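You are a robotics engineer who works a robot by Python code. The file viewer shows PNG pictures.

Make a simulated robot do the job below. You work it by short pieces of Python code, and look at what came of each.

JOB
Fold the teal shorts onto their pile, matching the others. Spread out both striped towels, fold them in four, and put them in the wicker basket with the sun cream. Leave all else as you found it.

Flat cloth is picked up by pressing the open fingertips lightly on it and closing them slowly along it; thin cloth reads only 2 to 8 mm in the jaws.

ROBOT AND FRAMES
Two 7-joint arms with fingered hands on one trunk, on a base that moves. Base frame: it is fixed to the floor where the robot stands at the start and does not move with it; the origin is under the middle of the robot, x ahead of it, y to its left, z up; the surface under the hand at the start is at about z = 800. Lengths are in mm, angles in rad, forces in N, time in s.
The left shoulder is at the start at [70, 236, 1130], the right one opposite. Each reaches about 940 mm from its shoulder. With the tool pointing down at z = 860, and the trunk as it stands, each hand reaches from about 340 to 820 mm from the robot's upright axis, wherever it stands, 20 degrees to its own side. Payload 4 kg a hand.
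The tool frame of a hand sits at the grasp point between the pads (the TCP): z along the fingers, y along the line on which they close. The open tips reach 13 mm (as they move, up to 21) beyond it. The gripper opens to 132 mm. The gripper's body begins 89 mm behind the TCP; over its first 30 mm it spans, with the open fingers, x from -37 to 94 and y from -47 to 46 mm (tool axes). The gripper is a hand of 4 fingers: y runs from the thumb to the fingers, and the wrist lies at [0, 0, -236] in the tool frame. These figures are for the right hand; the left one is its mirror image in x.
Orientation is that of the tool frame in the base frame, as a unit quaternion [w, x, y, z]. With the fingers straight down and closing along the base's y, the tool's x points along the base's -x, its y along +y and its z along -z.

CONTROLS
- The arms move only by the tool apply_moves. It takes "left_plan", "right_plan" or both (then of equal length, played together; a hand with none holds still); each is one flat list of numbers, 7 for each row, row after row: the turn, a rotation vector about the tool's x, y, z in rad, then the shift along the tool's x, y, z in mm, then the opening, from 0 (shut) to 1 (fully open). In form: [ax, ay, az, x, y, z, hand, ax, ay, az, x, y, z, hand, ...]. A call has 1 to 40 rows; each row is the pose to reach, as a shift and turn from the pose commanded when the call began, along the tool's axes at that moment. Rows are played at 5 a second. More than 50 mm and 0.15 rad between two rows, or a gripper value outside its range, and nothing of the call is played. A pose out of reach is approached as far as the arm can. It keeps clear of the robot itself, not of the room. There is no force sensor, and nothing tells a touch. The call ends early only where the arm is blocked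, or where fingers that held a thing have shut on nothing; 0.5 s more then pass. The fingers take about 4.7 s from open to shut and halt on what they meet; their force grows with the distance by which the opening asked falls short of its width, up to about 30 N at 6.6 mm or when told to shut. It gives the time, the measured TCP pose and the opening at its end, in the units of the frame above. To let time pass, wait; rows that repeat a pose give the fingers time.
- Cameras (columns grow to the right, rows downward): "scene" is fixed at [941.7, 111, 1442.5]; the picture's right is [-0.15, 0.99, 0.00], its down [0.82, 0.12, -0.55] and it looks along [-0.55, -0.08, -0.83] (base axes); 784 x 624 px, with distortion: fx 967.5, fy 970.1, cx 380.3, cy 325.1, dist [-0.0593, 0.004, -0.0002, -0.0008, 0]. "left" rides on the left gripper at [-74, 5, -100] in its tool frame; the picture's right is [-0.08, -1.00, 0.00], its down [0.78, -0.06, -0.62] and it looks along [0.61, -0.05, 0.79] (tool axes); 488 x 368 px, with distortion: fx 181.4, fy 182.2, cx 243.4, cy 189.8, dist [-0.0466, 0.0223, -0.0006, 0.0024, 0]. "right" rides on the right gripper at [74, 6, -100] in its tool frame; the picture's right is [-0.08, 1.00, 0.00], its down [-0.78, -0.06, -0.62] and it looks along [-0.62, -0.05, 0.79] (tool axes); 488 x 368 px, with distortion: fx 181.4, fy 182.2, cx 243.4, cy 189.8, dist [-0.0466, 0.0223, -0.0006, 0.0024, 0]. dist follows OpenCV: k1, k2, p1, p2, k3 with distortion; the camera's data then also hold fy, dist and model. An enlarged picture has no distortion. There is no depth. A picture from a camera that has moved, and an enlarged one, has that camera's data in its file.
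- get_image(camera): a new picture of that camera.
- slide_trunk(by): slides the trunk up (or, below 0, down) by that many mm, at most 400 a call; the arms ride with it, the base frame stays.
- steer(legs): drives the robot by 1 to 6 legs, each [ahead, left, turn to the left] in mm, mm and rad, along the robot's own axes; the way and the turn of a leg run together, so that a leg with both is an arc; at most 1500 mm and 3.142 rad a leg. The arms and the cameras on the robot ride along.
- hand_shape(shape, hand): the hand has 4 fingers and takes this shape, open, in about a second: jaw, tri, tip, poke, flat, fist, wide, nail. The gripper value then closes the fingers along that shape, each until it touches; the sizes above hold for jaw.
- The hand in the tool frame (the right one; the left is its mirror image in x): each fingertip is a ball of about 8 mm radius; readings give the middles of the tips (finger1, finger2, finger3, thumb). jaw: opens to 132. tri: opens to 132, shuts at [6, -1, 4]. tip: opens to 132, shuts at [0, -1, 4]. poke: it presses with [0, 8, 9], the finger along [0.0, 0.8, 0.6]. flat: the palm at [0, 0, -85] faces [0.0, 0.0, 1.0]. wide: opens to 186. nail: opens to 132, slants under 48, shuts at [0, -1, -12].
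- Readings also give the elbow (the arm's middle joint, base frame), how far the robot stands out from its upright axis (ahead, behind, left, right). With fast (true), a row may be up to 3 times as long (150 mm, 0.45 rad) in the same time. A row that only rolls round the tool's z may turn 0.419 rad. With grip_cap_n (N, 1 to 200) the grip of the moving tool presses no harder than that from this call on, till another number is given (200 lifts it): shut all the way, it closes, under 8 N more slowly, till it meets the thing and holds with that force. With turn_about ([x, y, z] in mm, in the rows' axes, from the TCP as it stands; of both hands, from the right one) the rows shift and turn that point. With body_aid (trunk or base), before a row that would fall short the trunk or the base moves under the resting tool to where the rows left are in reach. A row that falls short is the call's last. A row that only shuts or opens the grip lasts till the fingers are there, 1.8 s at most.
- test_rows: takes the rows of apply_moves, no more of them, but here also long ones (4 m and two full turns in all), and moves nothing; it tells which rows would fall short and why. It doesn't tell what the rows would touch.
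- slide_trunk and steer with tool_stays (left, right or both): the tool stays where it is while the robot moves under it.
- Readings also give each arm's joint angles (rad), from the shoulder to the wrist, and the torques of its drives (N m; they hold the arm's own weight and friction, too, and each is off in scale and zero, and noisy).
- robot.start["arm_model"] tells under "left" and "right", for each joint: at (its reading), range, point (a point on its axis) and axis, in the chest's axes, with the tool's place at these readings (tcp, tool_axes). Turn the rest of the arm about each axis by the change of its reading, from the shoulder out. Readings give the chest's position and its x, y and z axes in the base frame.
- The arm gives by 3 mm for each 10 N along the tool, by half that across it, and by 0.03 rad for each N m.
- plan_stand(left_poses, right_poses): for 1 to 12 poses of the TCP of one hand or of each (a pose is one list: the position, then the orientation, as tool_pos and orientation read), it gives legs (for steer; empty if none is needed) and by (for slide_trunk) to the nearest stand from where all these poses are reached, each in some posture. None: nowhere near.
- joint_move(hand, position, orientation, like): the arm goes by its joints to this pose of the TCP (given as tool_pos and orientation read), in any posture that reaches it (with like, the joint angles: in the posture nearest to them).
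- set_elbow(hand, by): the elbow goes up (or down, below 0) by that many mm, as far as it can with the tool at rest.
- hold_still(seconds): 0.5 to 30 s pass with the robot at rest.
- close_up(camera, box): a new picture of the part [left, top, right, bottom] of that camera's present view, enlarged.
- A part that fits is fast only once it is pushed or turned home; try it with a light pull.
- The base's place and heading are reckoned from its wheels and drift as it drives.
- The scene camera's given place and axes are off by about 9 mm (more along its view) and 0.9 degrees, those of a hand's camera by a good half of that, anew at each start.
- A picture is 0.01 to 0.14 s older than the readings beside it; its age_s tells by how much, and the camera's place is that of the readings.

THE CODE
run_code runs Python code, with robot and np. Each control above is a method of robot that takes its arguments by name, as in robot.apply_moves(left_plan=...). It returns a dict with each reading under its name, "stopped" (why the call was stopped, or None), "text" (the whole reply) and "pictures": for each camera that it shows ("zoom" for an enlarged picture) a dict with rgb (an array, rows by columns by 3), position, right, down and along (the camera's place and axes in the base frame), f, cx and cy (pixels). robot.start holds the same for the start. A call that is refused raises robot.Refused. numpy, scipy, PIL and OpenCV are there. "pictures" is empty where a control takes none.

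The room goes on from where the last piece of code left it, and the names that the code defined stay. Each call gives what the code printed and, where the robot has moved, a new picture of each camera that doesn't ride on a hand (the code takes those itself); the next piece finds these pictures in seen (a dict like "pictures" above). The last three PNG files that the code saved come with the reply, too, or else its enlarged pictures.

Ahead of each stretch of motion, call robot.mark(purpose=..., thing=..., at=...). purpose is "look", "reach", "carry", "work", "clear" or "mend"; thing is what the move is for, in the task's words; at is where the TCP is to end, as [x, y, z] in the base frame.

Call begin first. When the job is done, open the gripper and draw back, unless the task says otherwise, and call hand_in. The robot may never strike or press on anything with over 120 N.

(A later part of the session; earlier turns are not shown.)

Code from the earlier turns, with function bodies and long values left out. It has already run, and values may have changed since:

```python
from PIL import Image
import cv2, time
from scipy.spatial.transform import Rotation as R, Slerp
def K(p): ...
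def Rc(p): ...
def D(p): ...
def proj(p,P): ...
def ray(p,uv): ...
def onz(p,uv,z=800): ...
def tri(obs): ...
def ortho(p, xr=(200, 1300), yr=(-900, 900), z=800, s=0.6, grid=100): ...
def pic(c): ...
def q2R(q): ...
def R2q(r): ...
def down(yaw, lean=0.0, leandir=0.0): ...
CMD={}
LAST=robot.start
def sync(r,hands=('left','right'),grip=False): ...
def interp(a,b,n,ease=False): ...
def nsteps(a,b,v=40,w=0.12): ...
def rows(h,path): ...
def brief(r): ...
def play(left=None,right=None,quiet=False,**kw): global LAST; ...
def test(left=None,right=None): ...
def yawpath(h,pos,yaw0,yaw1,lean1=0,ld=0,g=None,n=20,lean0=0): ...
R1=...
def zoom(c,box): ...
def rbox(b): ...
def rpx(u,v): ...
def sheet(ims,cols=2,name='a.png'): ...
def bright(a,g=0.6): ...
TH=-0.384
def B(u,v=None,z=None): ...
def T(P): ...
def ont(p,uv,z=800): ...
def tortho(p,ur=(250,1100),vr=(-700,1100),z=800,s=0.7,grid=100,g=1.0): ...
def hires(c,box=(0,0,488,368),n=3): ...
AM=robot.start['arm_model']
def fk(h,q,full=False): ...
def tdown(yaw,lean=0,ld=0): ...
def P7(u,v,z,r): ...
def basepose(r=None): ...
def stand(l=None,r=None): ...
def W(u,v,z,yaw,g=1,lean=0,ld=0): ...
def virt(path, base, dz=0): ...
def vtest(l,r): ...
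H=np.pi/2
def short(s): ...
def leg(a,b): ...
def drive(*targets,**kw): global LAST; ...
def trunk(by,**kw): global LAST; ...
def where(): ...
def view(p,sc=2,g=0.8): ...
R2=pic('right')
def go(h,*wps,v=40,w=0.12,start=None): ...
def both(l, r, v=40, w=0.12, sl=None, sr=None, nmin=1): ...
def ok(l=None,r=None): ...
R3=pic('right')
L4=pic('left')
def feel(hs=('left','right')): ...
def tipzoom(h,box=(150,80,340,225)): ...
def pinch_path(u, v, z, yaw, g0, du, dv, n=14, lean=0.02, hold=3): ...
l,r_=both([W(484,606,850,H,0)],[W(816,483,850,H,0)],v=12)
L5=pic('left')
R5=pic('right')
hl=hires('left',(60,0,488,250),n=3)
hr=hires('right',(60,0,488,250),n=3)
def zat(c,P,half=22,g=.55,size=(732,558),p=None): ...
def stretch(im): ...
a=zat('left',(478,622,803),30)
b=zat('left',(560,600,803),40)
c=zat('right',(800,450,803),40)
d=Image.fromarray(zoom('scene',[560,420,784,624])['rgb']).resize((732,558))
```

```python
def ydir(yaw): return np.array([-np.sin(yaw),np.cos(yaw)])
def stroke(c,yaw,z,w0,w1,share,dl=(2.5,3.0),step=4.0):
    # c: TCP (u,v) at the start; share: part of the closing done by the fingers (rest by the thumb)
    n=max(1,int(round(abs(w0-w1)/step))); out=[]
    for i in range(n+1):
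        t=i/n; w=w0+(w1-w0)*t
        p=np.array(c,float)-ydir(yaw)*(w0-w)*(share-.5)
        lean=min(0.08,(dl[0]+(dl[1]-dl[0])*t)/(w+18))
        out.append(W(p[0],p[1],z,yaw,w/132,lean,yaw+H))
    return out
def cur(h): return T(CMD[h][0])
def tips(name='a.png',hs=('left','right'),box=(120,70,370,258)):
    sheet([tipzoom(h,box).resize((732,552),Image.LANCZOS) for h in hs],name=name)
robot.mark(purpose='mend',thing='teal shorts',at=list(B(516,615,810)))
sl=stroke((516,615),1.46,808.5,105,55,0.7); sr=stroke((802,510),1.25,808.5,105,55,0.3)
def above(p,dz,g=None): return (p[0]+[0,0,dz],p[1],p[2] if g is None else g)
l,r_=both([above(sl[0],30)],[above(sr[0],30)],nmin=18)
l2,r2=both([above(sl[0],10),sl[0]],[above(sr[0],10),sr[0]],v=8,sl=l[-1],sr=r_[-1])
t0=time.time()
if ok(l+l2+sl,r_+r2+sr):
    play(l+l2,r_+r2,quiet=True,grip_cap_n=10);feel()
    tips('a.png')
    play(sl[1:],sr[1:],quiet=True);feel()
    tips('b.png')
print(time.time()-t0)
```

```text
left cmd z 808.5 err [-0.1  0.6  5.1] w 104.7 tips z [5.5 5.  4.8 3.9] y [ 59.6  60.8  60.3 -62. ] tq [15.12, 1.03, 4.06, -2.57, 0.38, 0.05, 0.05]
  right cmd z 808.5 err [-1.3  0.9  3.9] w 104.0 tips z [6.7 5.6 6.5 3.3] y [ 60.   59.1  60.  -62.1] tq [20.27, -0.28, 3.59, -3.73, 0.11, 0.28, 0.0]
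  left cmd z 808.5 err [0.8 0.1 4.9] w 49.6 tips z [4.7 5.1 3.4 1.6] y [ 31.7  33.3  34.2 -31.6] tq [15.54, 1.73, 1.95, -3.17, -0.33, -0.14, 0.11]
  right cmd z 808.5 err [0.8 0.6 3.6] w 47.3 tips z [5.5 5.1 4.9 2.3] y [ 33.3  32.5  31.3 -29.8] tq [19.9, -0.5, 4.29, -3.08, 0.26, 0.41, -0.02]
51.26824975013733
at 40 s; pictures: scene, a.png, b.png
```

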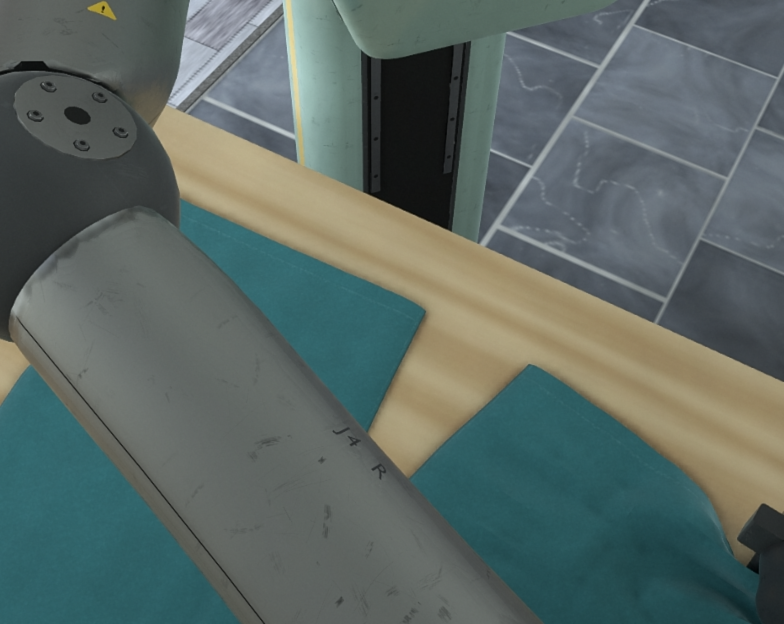

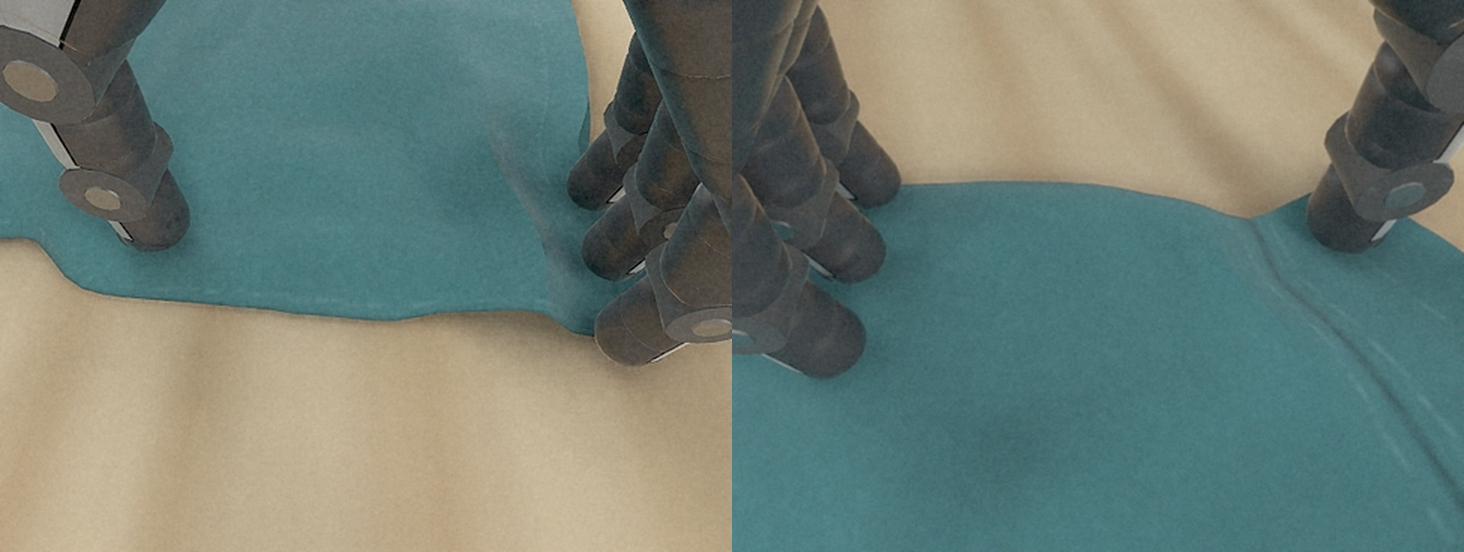

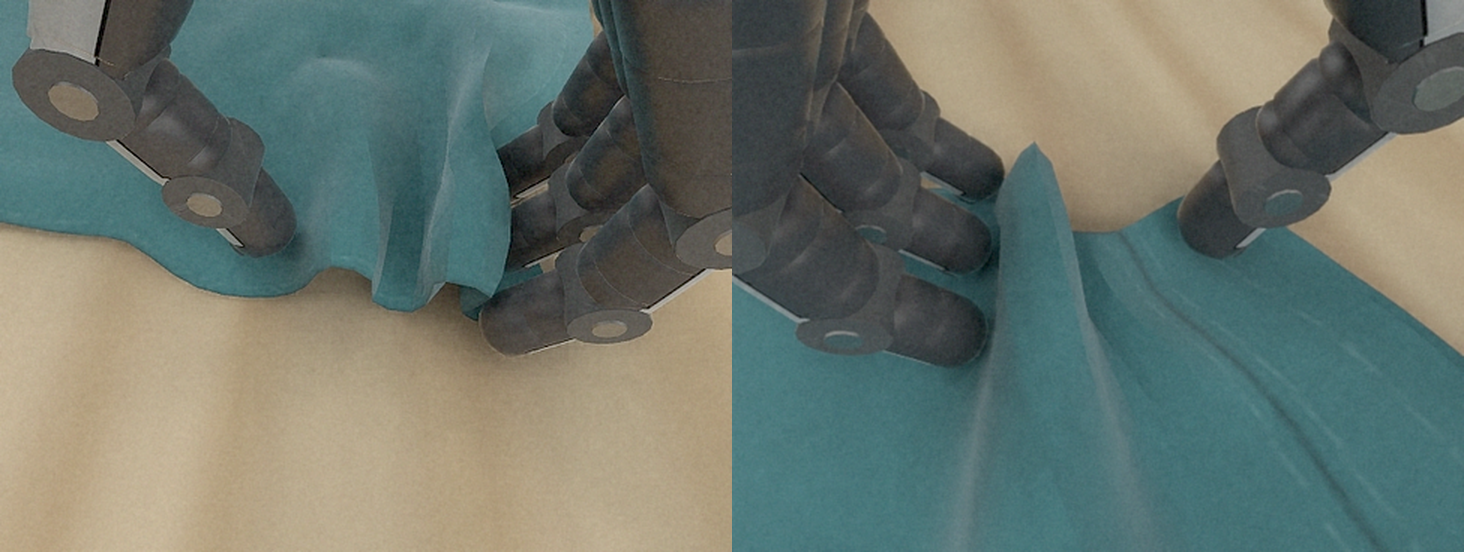

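```python
sl=stroke(cur('left')[:2],1.46,811,55,0,0.5,dl=(3,2),step=4.5); sr=stroke(cur('right')[:2],1.25,811,55,0,0.5,dl=(3,2),step=4.5)
r=play(sl[1:]+[sl[-1]]*2,sr[1:]+[sr[-1]]*2,quiet=True);feel()
tips('a.png')
```

```text
left cmd z 811.0 err [ 2.7 -0.6  2.4] w 17.9 tips z [4.1 3.5 4.2 2.3] y [ 11.8  14.4  14.4 -15. ] tq [17.99, 3.88, 1.73, -2.7, -1.43, 0.26, 0.06]
  right cmd z 811.0 err [-2.1  1.1  1.2] w 17.9 tips z [5.3 5.2 3.9 0.4] y [ 16.2  20.7  13.6 -10.2] tq [23.44, 1.31, 3.21, -5.41, -0.25, -1.13, 0.0]
at 44 s; pictures: scene, a.png
```

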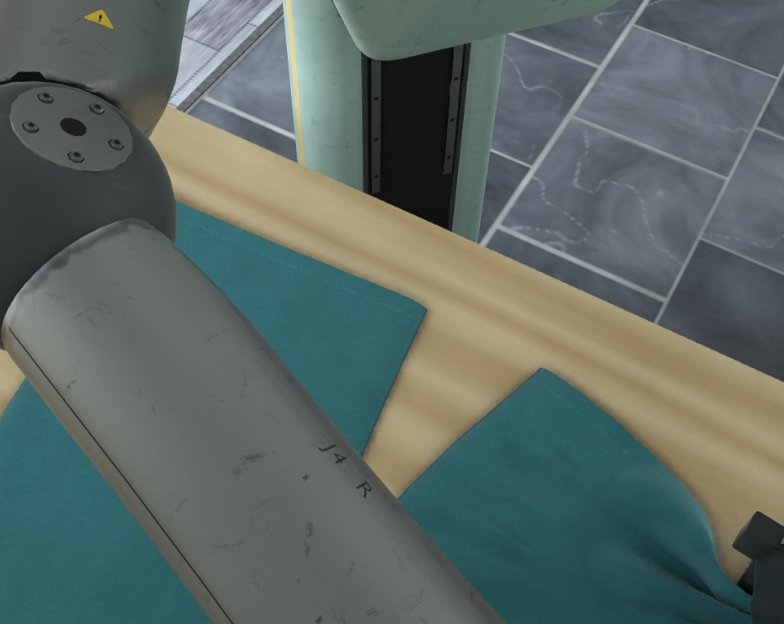

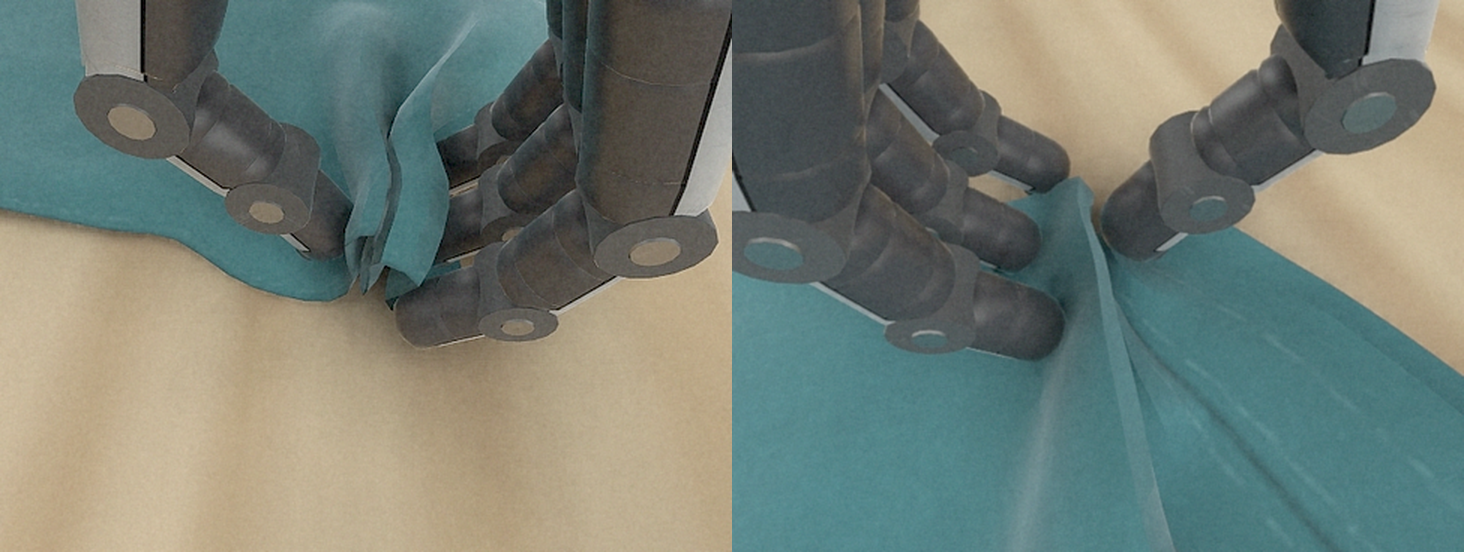

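```python
def shift(h,du=0,dv=0,dz=0,g=None,p=None):
    p=p or CMD[h]; return (p[0]+B(du,dv,dz),p[1],p[2] if g is None else g)
l,r_=both([shift('left',6,-1,0.5)],[shift('right',-7,2,0.5)],nmin=3)
r=play(l+[l[-1]]*4,r_+[r_[-1]]*4,quiet=True);feel()
tips('a.png')
```

```text
left cmd z 811.5 err [ 0.4 -0.   2.2] w 14.3 tips z [4.4 3.5 4.  2.2] y [  9.5  14.4  13.1 -12. ] tq [18.12, 3.43, 3.74, -4.1, -0.39, -0.02, 0.12]
  right cmd z 811.5 err [-1.1  0.9  1.4] w 7.8 tips z [4.1 6.  3.8 1.3] y [12.  16.8  8.4 -7.5] tq [23.72, 0.71, 4.33, -4.23, -0.09, -0.56, 0.05]
at 46 s; pictures: scene, a.png
```

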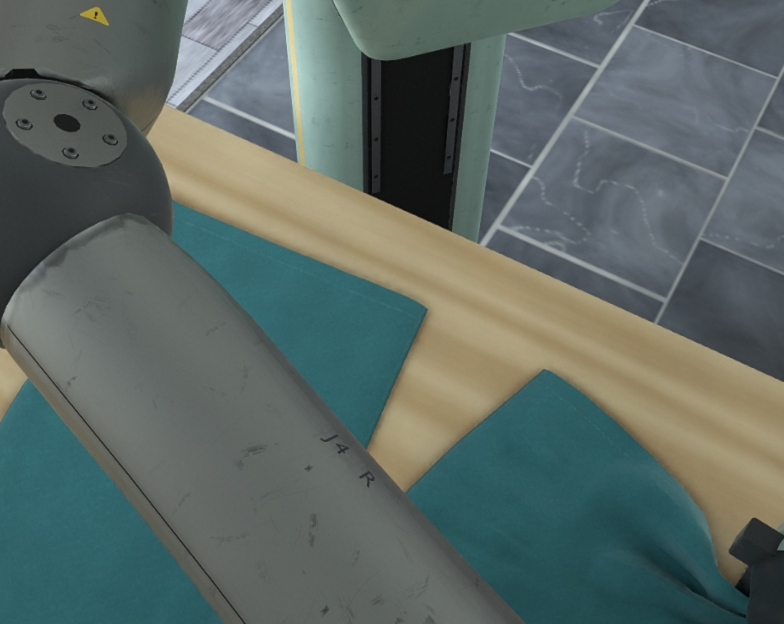

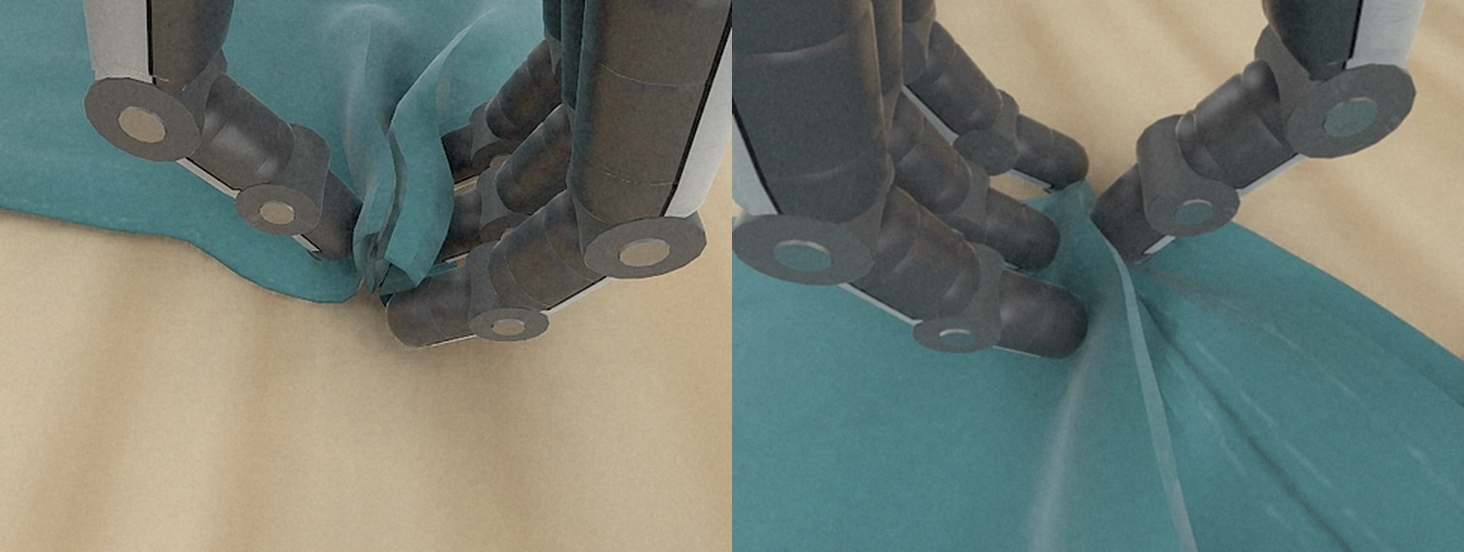

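```python
where()
robot.mark(purpose='work',thing='teal shorts',at=list(B(540,520,950)))
l,r_=both([W(536,604,835,1.46,0),W(540,570,900,1.5,0)],[W(782,510,835,1.25,0),W(780,490,880,1.35,0)],v=12)
if ok(l,r_):
    r=play(l,r_,quiet=True,grip_cap_n=14);feel()
L6=pic('left');R6=pic('right')
sheet([view(L6,2),view(R6,2)],name='a.png')
```

```text
left [532.4 612.9 813.7] w 14.3 z axis [-0.07  0.01 -1.  ] y axis [-0.99  0.11  0.07]
right [784.4 516.  812.9] w 7.8 z axis [-0.08  0.03 -1.  ] y axis [-0.94  0.32  0.08]
  left cmd z 900.0 err [-0.2  1.2 -1. ] w 9.2 tips z [3.3 4.1 4.7 1.6] y [ 7.8 15.1 10.  -9.9] tq [20.72, 4.41, 5.61, -5.23, 0.03, -0.08, 0.08]
  right cmd z 880.0 err [-0.3  0.9 -1.8] w 0.2 tips z [2.7 6.7 2.  1.7] y [ 4.  15.4  1.8 -2.9] tq [24.76, -1.3, 6.72, -4.75, -0.07, -0.02, 0.07]
at 49 s; pictures: scene, a.png
```

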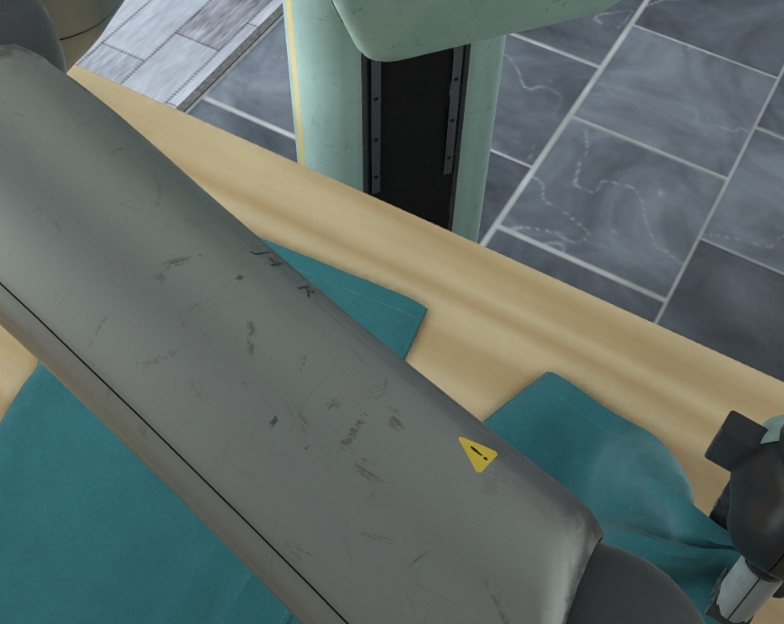

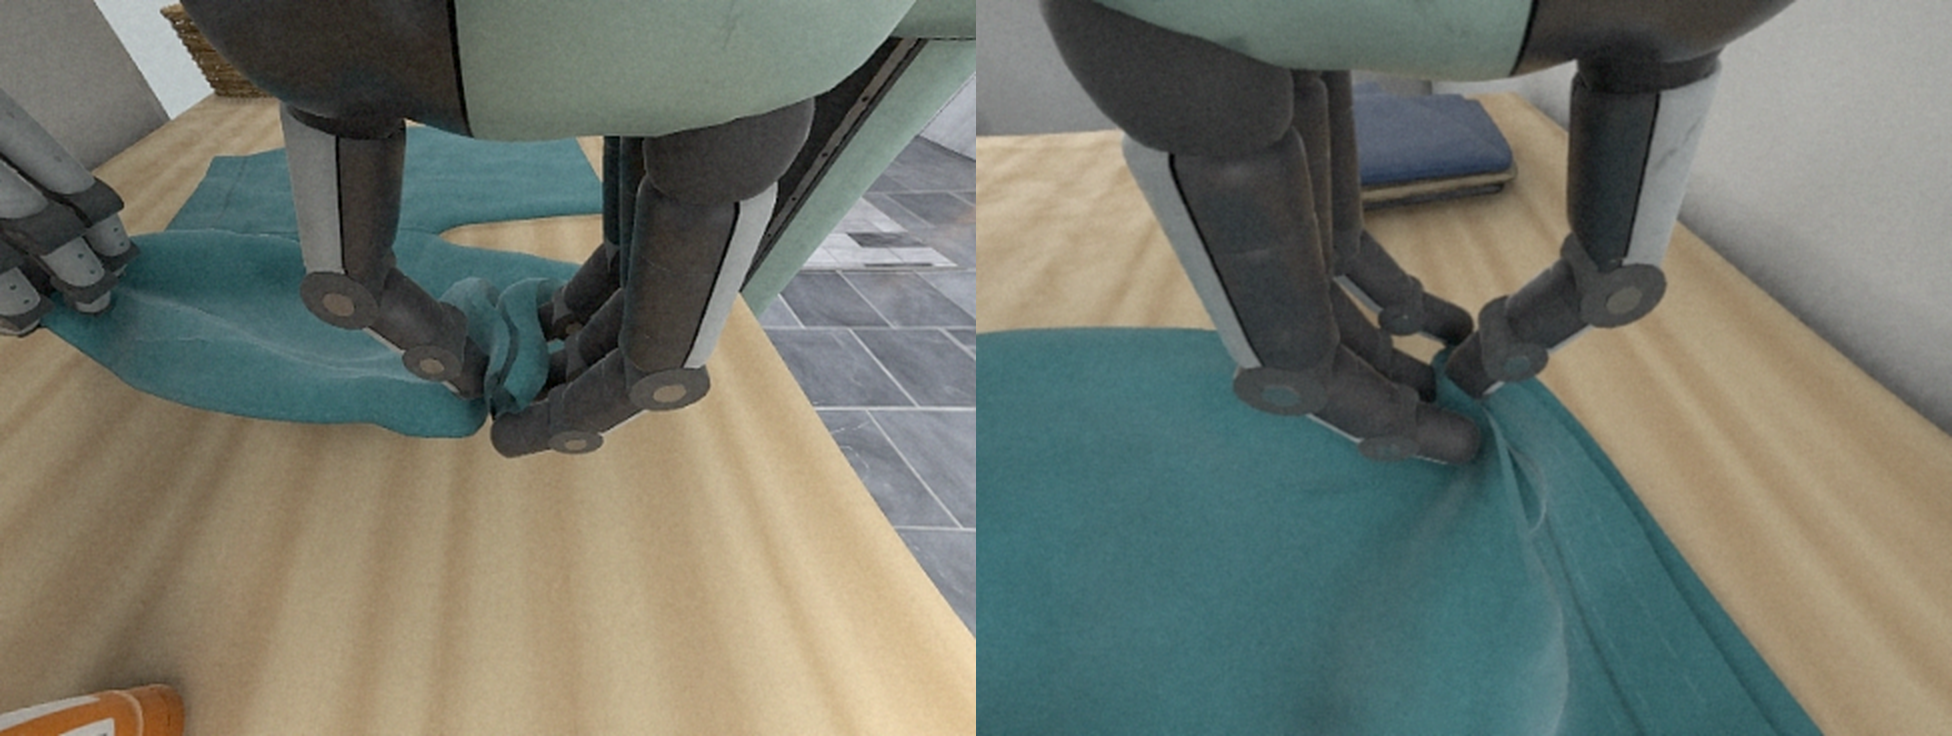

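```python
X,e=tri([(R1,rpx(470,522)),(R2,rpx(612,516))]);print('rim near-left',np.round(T(X)),e)
X,e=tri([(R1,rpx(430,330)),(R2,rpx(620,328))]);print('rim far-left',np.round(T(X)),e)
print('R3 waist right',ont(R3,rpx(2*(843-488),2*(640-368)),803),'waist left',ont(R3,rpx(2*(696-488),2*(607-368)),803),'centre',ont(R3,rpx(2*(757-488),2*(647-368)),803))
print('L6 waist right',ont(L6,rpx(213,157),803),'inner hem',ont(L6,rpx(602,213),803),'crotch',ont(L6,rpx(440,235),803))
for b3 in [(165,-130,0.88),(165,-220,0.88),(165,-290,0.88),(190,-300,1.1),(120,-300,0.9)]:
  for ln in (0.6,0.8,1.0):
    l=virt([W(545,150,950,H,0,ln*.7,H),W(535,18,850,H,0,ln,H),W(535,-10,860,H,0,ln,H)],b3)
    r_=virt([W(805,170,900,H,0,ln*.7,H),W(800,105,855,H,0,ln,H),W(800,85,865,H,0,ln,H)],b3)
    print(b3,ln,short(vtest(l,r_)))
```

```text
rim near-left [ 700. -102.  852.] [7.478563647335139, 7.478563647335107]
rim far-left [1057.  -96.  872.] [0.34748667824037766, 0.3474866782401515]
R3 waist right [[893.3 111.8 803. ]] waist left [[886.9 503.7 803. ]] centre [[825.  313.6 803. ]]
L6 waist right [[879.5 182.5 803. ]] inner hem [[424.2 309.7 803. ]] crotch [[583.7 350.1 803. ]]
(165, -130, 0.88) 0.6 left hand would fall short: row 1, 2, 3 (row 1: the arm would meet the robot's body; short by 31.0 mm and 0.087 rad
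(165, -130, 0.88) 0.8 left hand would fall short: row 1, 2, 3 (row 1: the arm would meet the robot's body; short by 46.0 mm and 0.175 rad
(165, -130, 0.88) 1.0 left hand would fall short: row 1, 2, 3 (row 1: the arm would meet the robot's body; short by 57.0 mm and 0.279 rad
(165, -220, 0.88) 0.6 left hand would fall short: row 2, 3 (row 2: the arm would meet the robot's body; short by 114.0 mm and 0.122 rad
(165, -220, 0.88) 0.8 left hand would fall short: row 1, 2, 3 (row 1: the arm would meet the robot's body; short by 7.0 mm and 0.052 rad
(165, -220, 0.88) 1.0 left hand would fall short: row 1, 2, 3 (row 1: the arm would meet the robot's body; short by 16.0 mm and 0.175 rad
(165, -290, 0.88) 0.6 left hand would fall short: row 2, 3 (row 2: the arm would meet the robot's body; short by 52.0 mm and 0.07 rad
(165, -290, 0.88) 0.8 left hand would fall short: row 2, 3 (row 2: the arm would meet the robot's body; short by 113.0 mm and 0.157 rad
(165, -290, 0.88) 1.0 left hand would fall short: row 1, 2, 3 (row 1: the arm would meet the robot's body; short by 4.0 mm and 0.052 rad
(190, -300, 1.1) 0.6 left hand would fall short: row 2, 3 (row 2: the arm would meet the robot's body; short by 141.0 mm and 0.157 rad
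(190, -300, 1.1) 0.8 left hand would fall short: row 1, 2, 3 (row 1: the arm would meet the robot's body; short by 8.0 mm and 0.052 rad
(190, -300, 1.1) 1.0 left hand would fall short: row 1, 2, 3 (row 1: the arm would meet the robot's body; short by 20.0 mm and 0.14 rad
(120, -300, 0.9) 0.6 left hand would fall short: row 2, 3 (row 2: the arm would meet the robot's body; short by 114.0 mm and 0.122 rad
(120, -300, 0.9) 0.8 left hand would fall short: row 2, 3 (row 2: the arm would meet the robot's body; short by 166.0 mm and 0.227 rad
(120, -300, 0.9) 1.0 left hand would fall short: row 1, 2, 3 (row 1: the arm would meet the robot's body; short by 17.0 mm and 0.14 rad
at 49 s; pictures: scene
```

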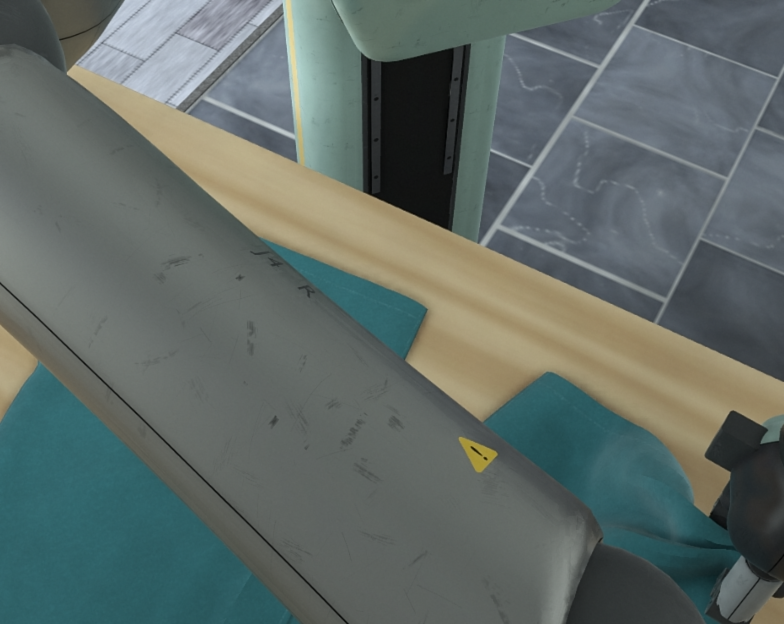

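```python
import itertools
res={}
for ln in (0.6,0.85):
  good=[]
  for U0,V0,ps in itertools.product((60,130,200),(-300,-200,-100,0,100,200),(0.0,0.3,0.6)):
    b3=(U0,V0,ps)
    l=virt([W(545,150,950,H,0,ln*.7,H),W(535,18,850,H,0,ln,H),W(535,-10,860,H,0,ln,H)],b3)
    r_=virt([W(805,170,900,H,0,ln*.7,H),W(800,105,855,H,0,ln,H),W(800,85,865,H,0,ln,H)],b3)
    s=short(vtest(l,r_));res[ln,b3]=s
    if s=='OK': good.append(b3)
  print(ln,good)
for k in [(0.85,(130,-200,0.3)),(0.85,(130,-300,0.6)),(0.85,(130,-100,0.3)),(0.85,(60,-300,0.6)),(0.85,(130,0,0.0))]: print(k,res[k])
```

```text
0.6 [(200, -300, 0.6), (200, -200, 0.3)]
0.85 []
(0.85, (130, -200, 0.3)) left hand would fall short: row 2, 3 (row 2: the arm would meet the robot's body; short by 39.0 mm and 0.052 rad
(0.85, (130, -300, 0.6)) left hand would fall short: row 2, 3 (row 2: the arm would meet the robot's body; short by 51.0 mm and 0.087 rad
(0.85, (130, -100, 0.3)) left hand would fall short: row 2, 3 (row 2: the arm would meet the robot's body; short by 102.0 mm and 0.157 rad
(0.85, (60, -300, 0.6)) left hand would fall short: row 2, 3 (row 2: the arm would meet the robot's body; short by 104.0 mm and 0.157 rad | right hand would fall short: row 1, 2 (row 1: joint 3 at its end (1 is at the shoulder); short by 58.0 mm and 0.122 rad
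(0.85, (130, 0, 0.0)) left hand would fall short: row 2, 3 (row 2: the arm would meet the robot's body; short by 91.0 mm and 0.157 rad
at 49 s; pictures: scene
```

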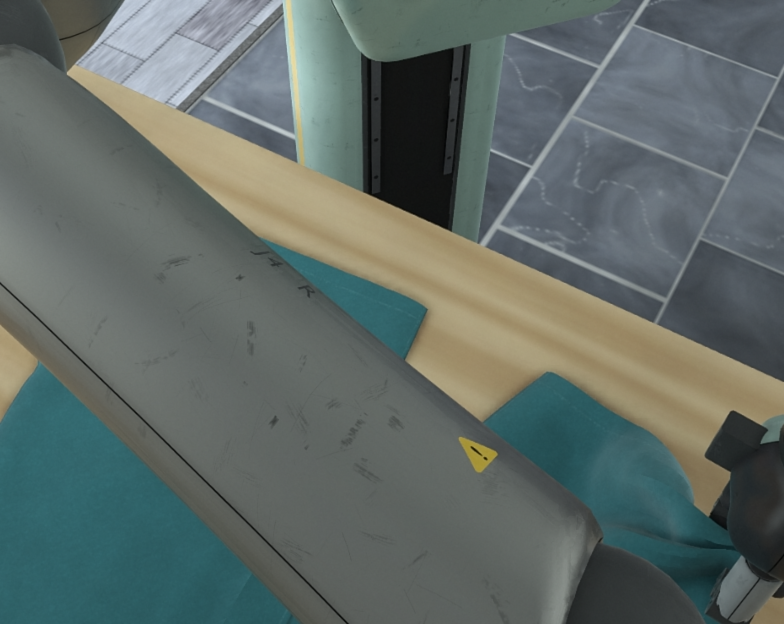

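```python
print(short(vtest([CMD['left'],shift('left',200,-120)],[shift('right',-100,-500),shift('right',-100,-600)])))
from scipy.optimize import least_squares
def chest(base=None,cz=None):
    if base is None: base=basepose()
    cz=cz or LAST['chest position'][2]
    Rb=R.from_rotvec([0,0,base[2]+TH]); return B(base[0],base[1],cz)+Rb.apply([8,0,0]),Rb
def ik(h,pose,q0,base=None,cz=None,wq=0.02):
    c,Rb=chest(base,cz); p=Rb.inv().apply(pose[0]-c); Rt=(Rb.inv()*pose[1]).as_matrix()
    lo,hi=np.array(AM[h]['range']).T; q=np.clip(np.array(q0,float),lo+.02,hi-.02)
    for it in range(60):
        t,Ro,pts,ax=fk(h,q,True)
        e=np.r_[(p-t)/300,cv2.Rodrigues(Rt@Ro.T)[0].ravel()]
        J=np.r_[np.cross(ax,t-pts).T/300,ax.T]
        m=np.minimum(q-lo,hi-q); g=np.where(q-lo<hi-q,1,-1)*np.clip(0.35-m,0,None)
        w=np.ones(7)
        for k in range(3):
            Jw=J*w; Jp=(w[:,None]*Jw.T)@np.linalg.inv(Jw@Jw.T+1e-4*np.eye(6))
            dq=Jp@e+(np.eye(7)-Jp@J)@(0.3*g*w)
            bad=((q+dq<lo+.01)|(q+dq>hi-.01))&(w>0)
            if not bad.any(): break
            w[bad]=0
        n=np.abs(dq).max()
        q=np.clip(q+dq*min(1,0.3/(n+1e-9)),lo+.01,hi-.01)
        if np.linalg.norm(e)<1e-3 and it>3: break
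    t,Ro,pts,ax=fk(h,q,True)
    P=Rb.apply(np.array([pts[1],pts[3],pts[4],pts[5],t-Ro[:,2]*60]))+c
    return q,np.linalg.norm(p-t)+300*np.linalg.norm(cv2.Rodrigues(Rt@Ro.T)[0]),P
def dense(P): return np.concatenate([np.linspace(P[i],P[i+1],8) for i in range(len(P)-1)])
def mytest(l,r,base=None,cz=None,q=None):
    q=q or {h:LAST[h+'_joint angles'] for h in ('left','right')};q=dict(q);worst=[0,0,1e9,1e9]
    for a,b in zip(l,r):
        q['left'],e1,P1=ik('left',a,q['left'],base,cz);q['right'],e2,P2=ik('right',b,q['right'],base,cz)
        d=np.linalg.norm(dense(P1)[:,None]-dense(P2)[None],axis=2).min()
        c,_=chest(base,cz); rr=min(np.linalg.norm((P1[3]-c)[:2]),np.linalg.norm((P2[3]-c)[:2]))
        worst=[max(worst[0],e1),max(worst[1],e2),min(worst[2],d),min(worst[3],rr)]
    return np.round(worst),q
print('now',mytest([CMD['left']],[CMD['right']]))
for ln in (0.6,0.85,1.05):
  for b3 in [(165,-130,0.88),(165,-290,0.88),(170,-130,0.5),(170,-200,0.5),(170,-250,0.6),(170,-100,0.3),(170,-200,0.3),(170,0,0.1),(200,-280,0.6)]:
    l=[W(545,150,950,H,0,ln*.7,H),W(535,18,850,H,0,ln,H),W(535,-10,860,H,0,ln,H)]
    r_=[W(805,170,900,H,0,ln*.7,H),W(800,105,855,H,0,ln,H),W(800,85,865,H,0,ln,H)]
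    w,q=mytest(l,r_,b3);print(ln,b3,w,np.round(q['left'],2))
```

```text
left hand would fall short: row 2 (row 2: the arm would meet the robot's body; short by 127.0 mm and 0.0 rad | right hand would fall short: row 1, 2 (row 1: joint 3, 5 at its end (1 is at the shoulder); short by 212.0 mm and 0.0 rad
now (array([  0.,   0., 222., 548.]), {'left': array([ 2.09608635, -0.01400953, -2.11580469,  1.4304581 , -1.09467546,
        0.59784223, -1.08301067]), 'right': array([ 2.00022679,  0.44551481, -2.23817592,  1.24668411, -1.24661892,
        0.5148392 ,  0.28827782])})
0.6 (165, -130, 0.88) [170.   0. 190. 317.] [ 2.1  -0.38 -1.72  1.83 -1.39  0.19 -0.3 ]
0.6 (165, -290, 0.88) [124.   0. 223. 376.] [ 2.17 -0.2  -1.98  1.88 -1.21  0.13 -0.48]
0.6 (170, -130, 0.5) [184.   0. 217. 343.] [ 2.12 -0.01 -1.87  2.09 -1.31  0.26 -0.06]
0.6 (170, -200, 0.5) [ 19.   0. 197. 359.] [ 2.22 -0.38 -2.06  1.85 -1.31  0.42 -0.07]
0.6 (170, -250, 0.6) [  0.   0. 197. 373.] [ 2.15 -0.39 -2.06  1.78 -1.4   0.33 -0.21]
0.6 (170, -100, 0.3) [104.   0. 197. 349.] [ 2.17 -0.16 -1.95  2.   -1.32  0.43  0.13]
0.6 (170, -200, 0.3) [  0.   0. 161. 361.] [ 2.26 -0.29 -2.16  1.99 -1.24  0.47  0.11]
0.6 (170, 0, 0.1) [199.   0. 179. 359.] [ 2.12  0.08 -1.9   2.11 -1.26  0.43  0.29]
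0.6 (200, -280, 0.6) [  0.   0. 206. 354.] [ 2.26 -0.34 -2.12  1.95 -1.26  0.34 -0.12]
0.85 (165, -130, 0.88) [339.   0. 274. 335.] [ 2.27 -0.13 -1.78  1.97 -1.19  0.3  -0.47]
0.85 (165, -290, 0.88) [164.   0. 238. 358.] [ 2.23 -0.29 -2.02  1.9  -1.26  0.08 -0.42]
0.85 (170, -130, 0.5) [210.   0. 230. 329.] [ 2.27 -0.2  -1.95  2.06 -1.29  0.36 -0.01]
0.85 (170, -200, 0.5) [203.   0. 223. 350.] [ 2.21 -0.03 -2.01  2.13 -1.34  0.23 -0.1 ]
0.85 (170, -250, 0.6) [190.   0. 224. 360.] [ 2.22 -0.05 -2.05  2.1  -1.3   0.15 -0.22]
0.85 (170, -100, 0.3) [216.   0. 213. 342.] [ 2.23 -0.07 -1.98  2.12 -1.31  0.42  0.12]
0.85 (170, -200, 0.3) [201.   0. 191. 364.] [ 2.29  0.11 -2.14  2.26 -1.24  0.29  0.03]
0.85 (170, 0, 0.1) [223.   0. 192. 355.] [ 2.19 -0.11 -1.97  2.03 -1.31  0.55  0.29]
0.85 (200, -280, 0.6) [192.   0. 230. 356.] [ 2.23  0.06 -2.08  2.22 -1.3   0.1  -0.22]
1.05 (165, -130, 0.88) [395.   0. 265. 316.] [ 2.39 -0.14 -1.78  2.03 -1.19  0.31 -0.46]
1.05 (165, -290, 0.88) [196.   0. 243. 348.] [ 2.27 -0.38 -2.05  1.9  -1.31  0.06 -0.38]
1.05 (170, -130, 0.5) [233.   0. 230. 320.] [ 2.34 -0.34 -1.98  2.02 -1.32  0.42  0.  ]
1.05 (170, -200, 0.5) [226.   0. 233. 339.] [ 2.32 -0.2  -2.08  2.11 -1.3   0.3  -0.05]
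1.05 (170, -250, 0.6) [219.   0. 235. 351.] [ 2.25 -0.16 -2.09  2.08 -1.35  0.16 -0.19]
1.05 (170, -100, 0.3) [236.   0. 221. 333.] [ 2.33 -0.24 -2.04  2.08 -1.29  0.51  0.15]
1.05 (170, -200, 0.3) [226.   0. 210. 356.] [ 2.32 -0.03 -2.18  2.23 -1.27  0.34  0.06]
1.05 (170, 0, 0.1) [241.   0. 199. 351.] [ 2.27 -0.28 -2.04  1.96 -1.3   0.67  0.29]
1.05 (200, -280, 0.6) [221.   0. 242. 347.] [ 2.27 -0.06 -2.11  2.2  -1.34  0.12 -0.17]
at 49 s; pictures: scene
```

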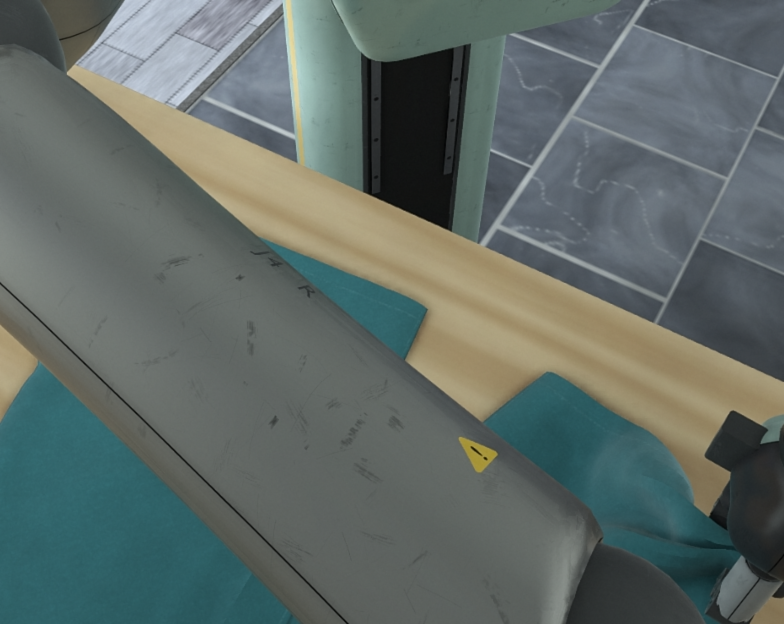

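```python
print(LAST['time'])
for dz in (0,150,280):
 for ln in (0.6,0.85):
  good=[]
  for b3 in [(165,-130,0.88),(165,-290,0.88),(170,-130,0.5),(170,-200,0.5),(170,-250,0.6),(200,-130,0.3),(200,-200,0.3),(200,-100,0.1),(200,-280,0.6),(200,-200,0.6),(200,-280,0.3),(240,-200,0.4)]:
    l=[W(545,150,950,H,0,ln*.7,H),W(535,18,850,H,0,ln,H),W(535,-10,860,H,0,ln,H)]
    r_=[W(805,170,900,H,0,ln*.7,H),W(800,105,855,H,0,ln,H),W(800,85,865,H,0,ln,H)]
    w,q=mytest(l,r_,b3,1129+dz); s=short(vtest(virt(l,b3,dz),virt(r_,b3,dz)))
    if max(w[:2])<3 or s=='OK': good.append((b3,list(w),s=='OK'))
  print(dz,ln,[(g[0],[int(x) for x in g[1]],g[2]) for g in good])
```

```text
48.9
0 0.6 [((170, -250, 0.6), [0, 0, 197, 373], False), ((200, -130, 0.3), [0, 0, 168, 328], False), ((200, -200, 0.3), [0, 0, 183, 332], True), ((200, -100, 0.1), [266, 0, 43, 327], True), ((200, -280, 0.6), [0, 0, 206, 354], True), ((240, -200, 0.4), [239, 0, 47, 293], True)]
0 0.85 [((200, -280, 0.3), [0, 23, 190, 340], True)]
150 0.6 [((200, -200, 0.3), [0, 0, 160, 332], True), ((200, -100, 0.1), [241, 0, 39, 327], True), ((200, -280, 0.6), [0, 0, 195, 354], True), ((240, -200, 0.4), [19, 0, 222, 298], True)]
150 0.85 []
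280 0.6 [((240, -200, 0.4), [178, 0, 179, 322], True)]
280 0.85 [((165, -290, 0.88), [0, 0, 203, 377], False)]
at 49 s; pictures: scene
```

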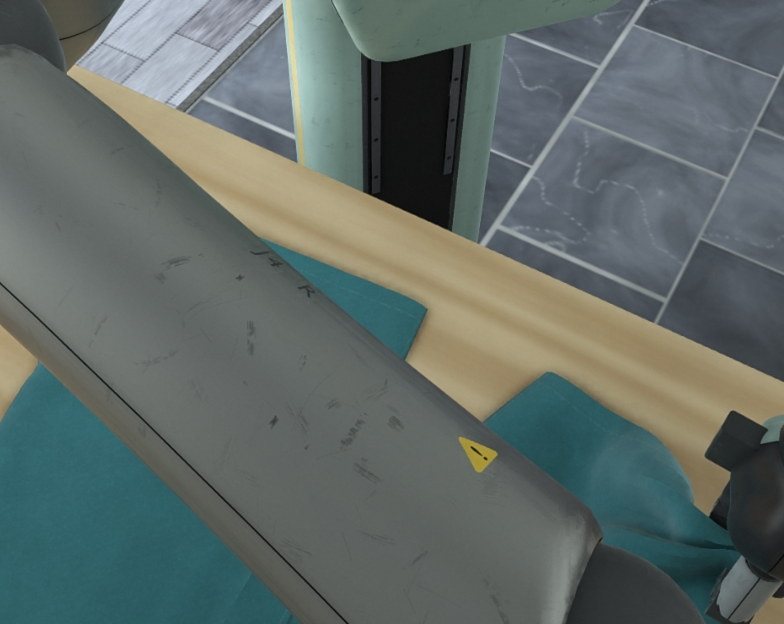

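```python
l,r_=both([W(566,470,970,H,0,.35,H)],[W(810,440,900,H,0,.35,H)],v=18,w=0.07)
b2=(168,-100,0.884);b3=(200,-275,0.6)
print(mytest(l,r_)[0], short(vtest(virt([shift('left',0,-257,p=l[-1])],b3),virt([shift('right',0,-257,p=r_[-1])],b3))))
if ok(l,r_):
    robot.mark(purpose='work',thing='teal shorts',at=list(B(566,213,970)))
    r=play(l,r_,quiet=True);feel()
    if not r['stopped']:
        drive(b2); where()
L7=pic('left');R7=pic('right')
sheet([view(L7,2),view(R7,2)],name='a.png')
```

```text
[  0.   0. 223. 453.] OK
left hand would fall short: row 7 (row 7: the arm would meet the robot's body; short by 18.0 mm and 0.052 rad; the last pose is in reach with the trunk moved by 50.0 mm; with body_aid the robot looks for a place from which the rows are in reach)
at 49 s; pictures: scene, a.png
```

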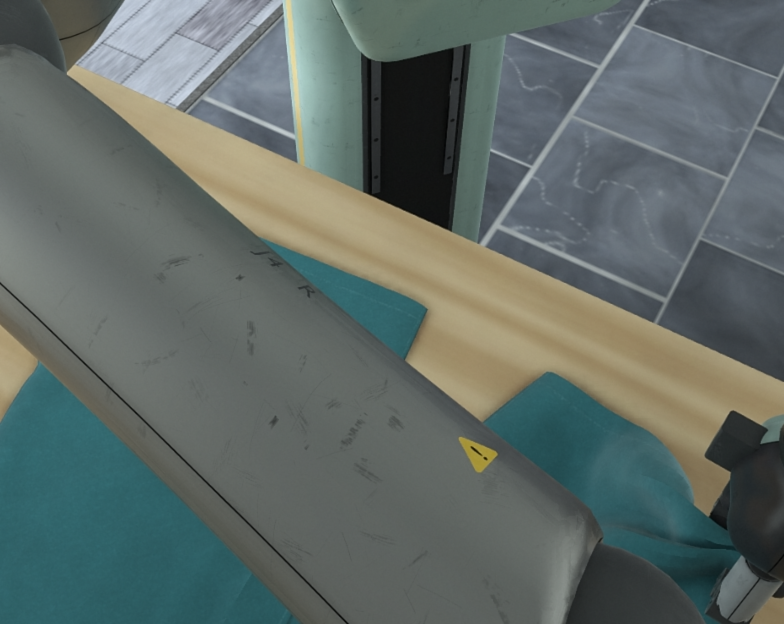

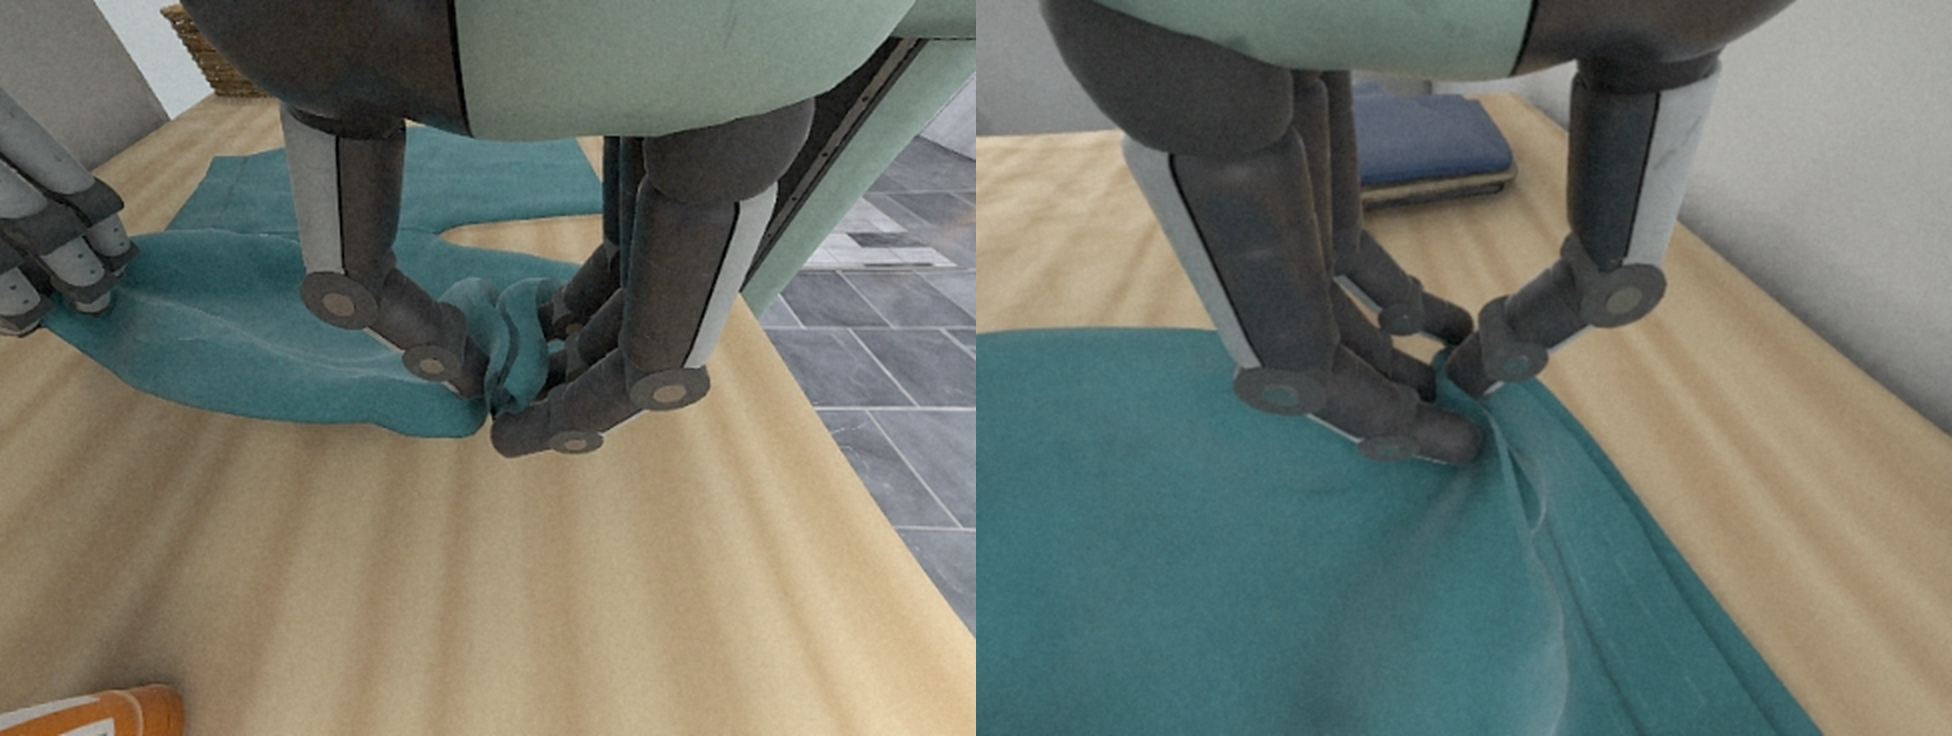

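```python
l,r_=both([W(566,470,970,H,0,.12,H)],[W(810,440,900,H,0,.35,H)],v=18,w=0.07)
if ok(l,r_):
    robot.mark(purpose='work',thing='teal shorts',at=list(B(566,213,970)))
    r=play(l,r_,quiet=True);feel()
    if not r['stopped']:
        drive(b2); where()
L7=pic('left');R7=pic('right')
sheet([view(L7,2),view(R7,2)],name='a.png')
```

```text
left cmd z 970.0 err [-0.3  0.3 -1. ] w 9.2 tips z [3.3 4.1 4.7 1.6] y [ 7.8 15.1 10.  -9.9] tq [18.01, 8.43, 4.96, -5.49, -0.21, -0.09, 0.1]
  right cmd z 900.0 err [-0.2  0.3 -1.7] w 0.0 tips z [2.7 6.7 1.9 1.7] y [ 2.7 15.4  0.7 -2.9] tq [20.0, -5.34, 8.73, -3.67, 0.68, -0.15, 0.1]
base [164.176 -90.808   0.879] stopped None
left [562.9 216.3 969. ] w 9.2 z axis [-0.    0.12 -0.99] y axis [-1. -0.  0.]
right [807.2 187.3 897.9] w 0.0 z axis [-0.    0.34 -0.94] y axis [-1. -0.  0.]
at 54 s; pictures: scene, a.png
```

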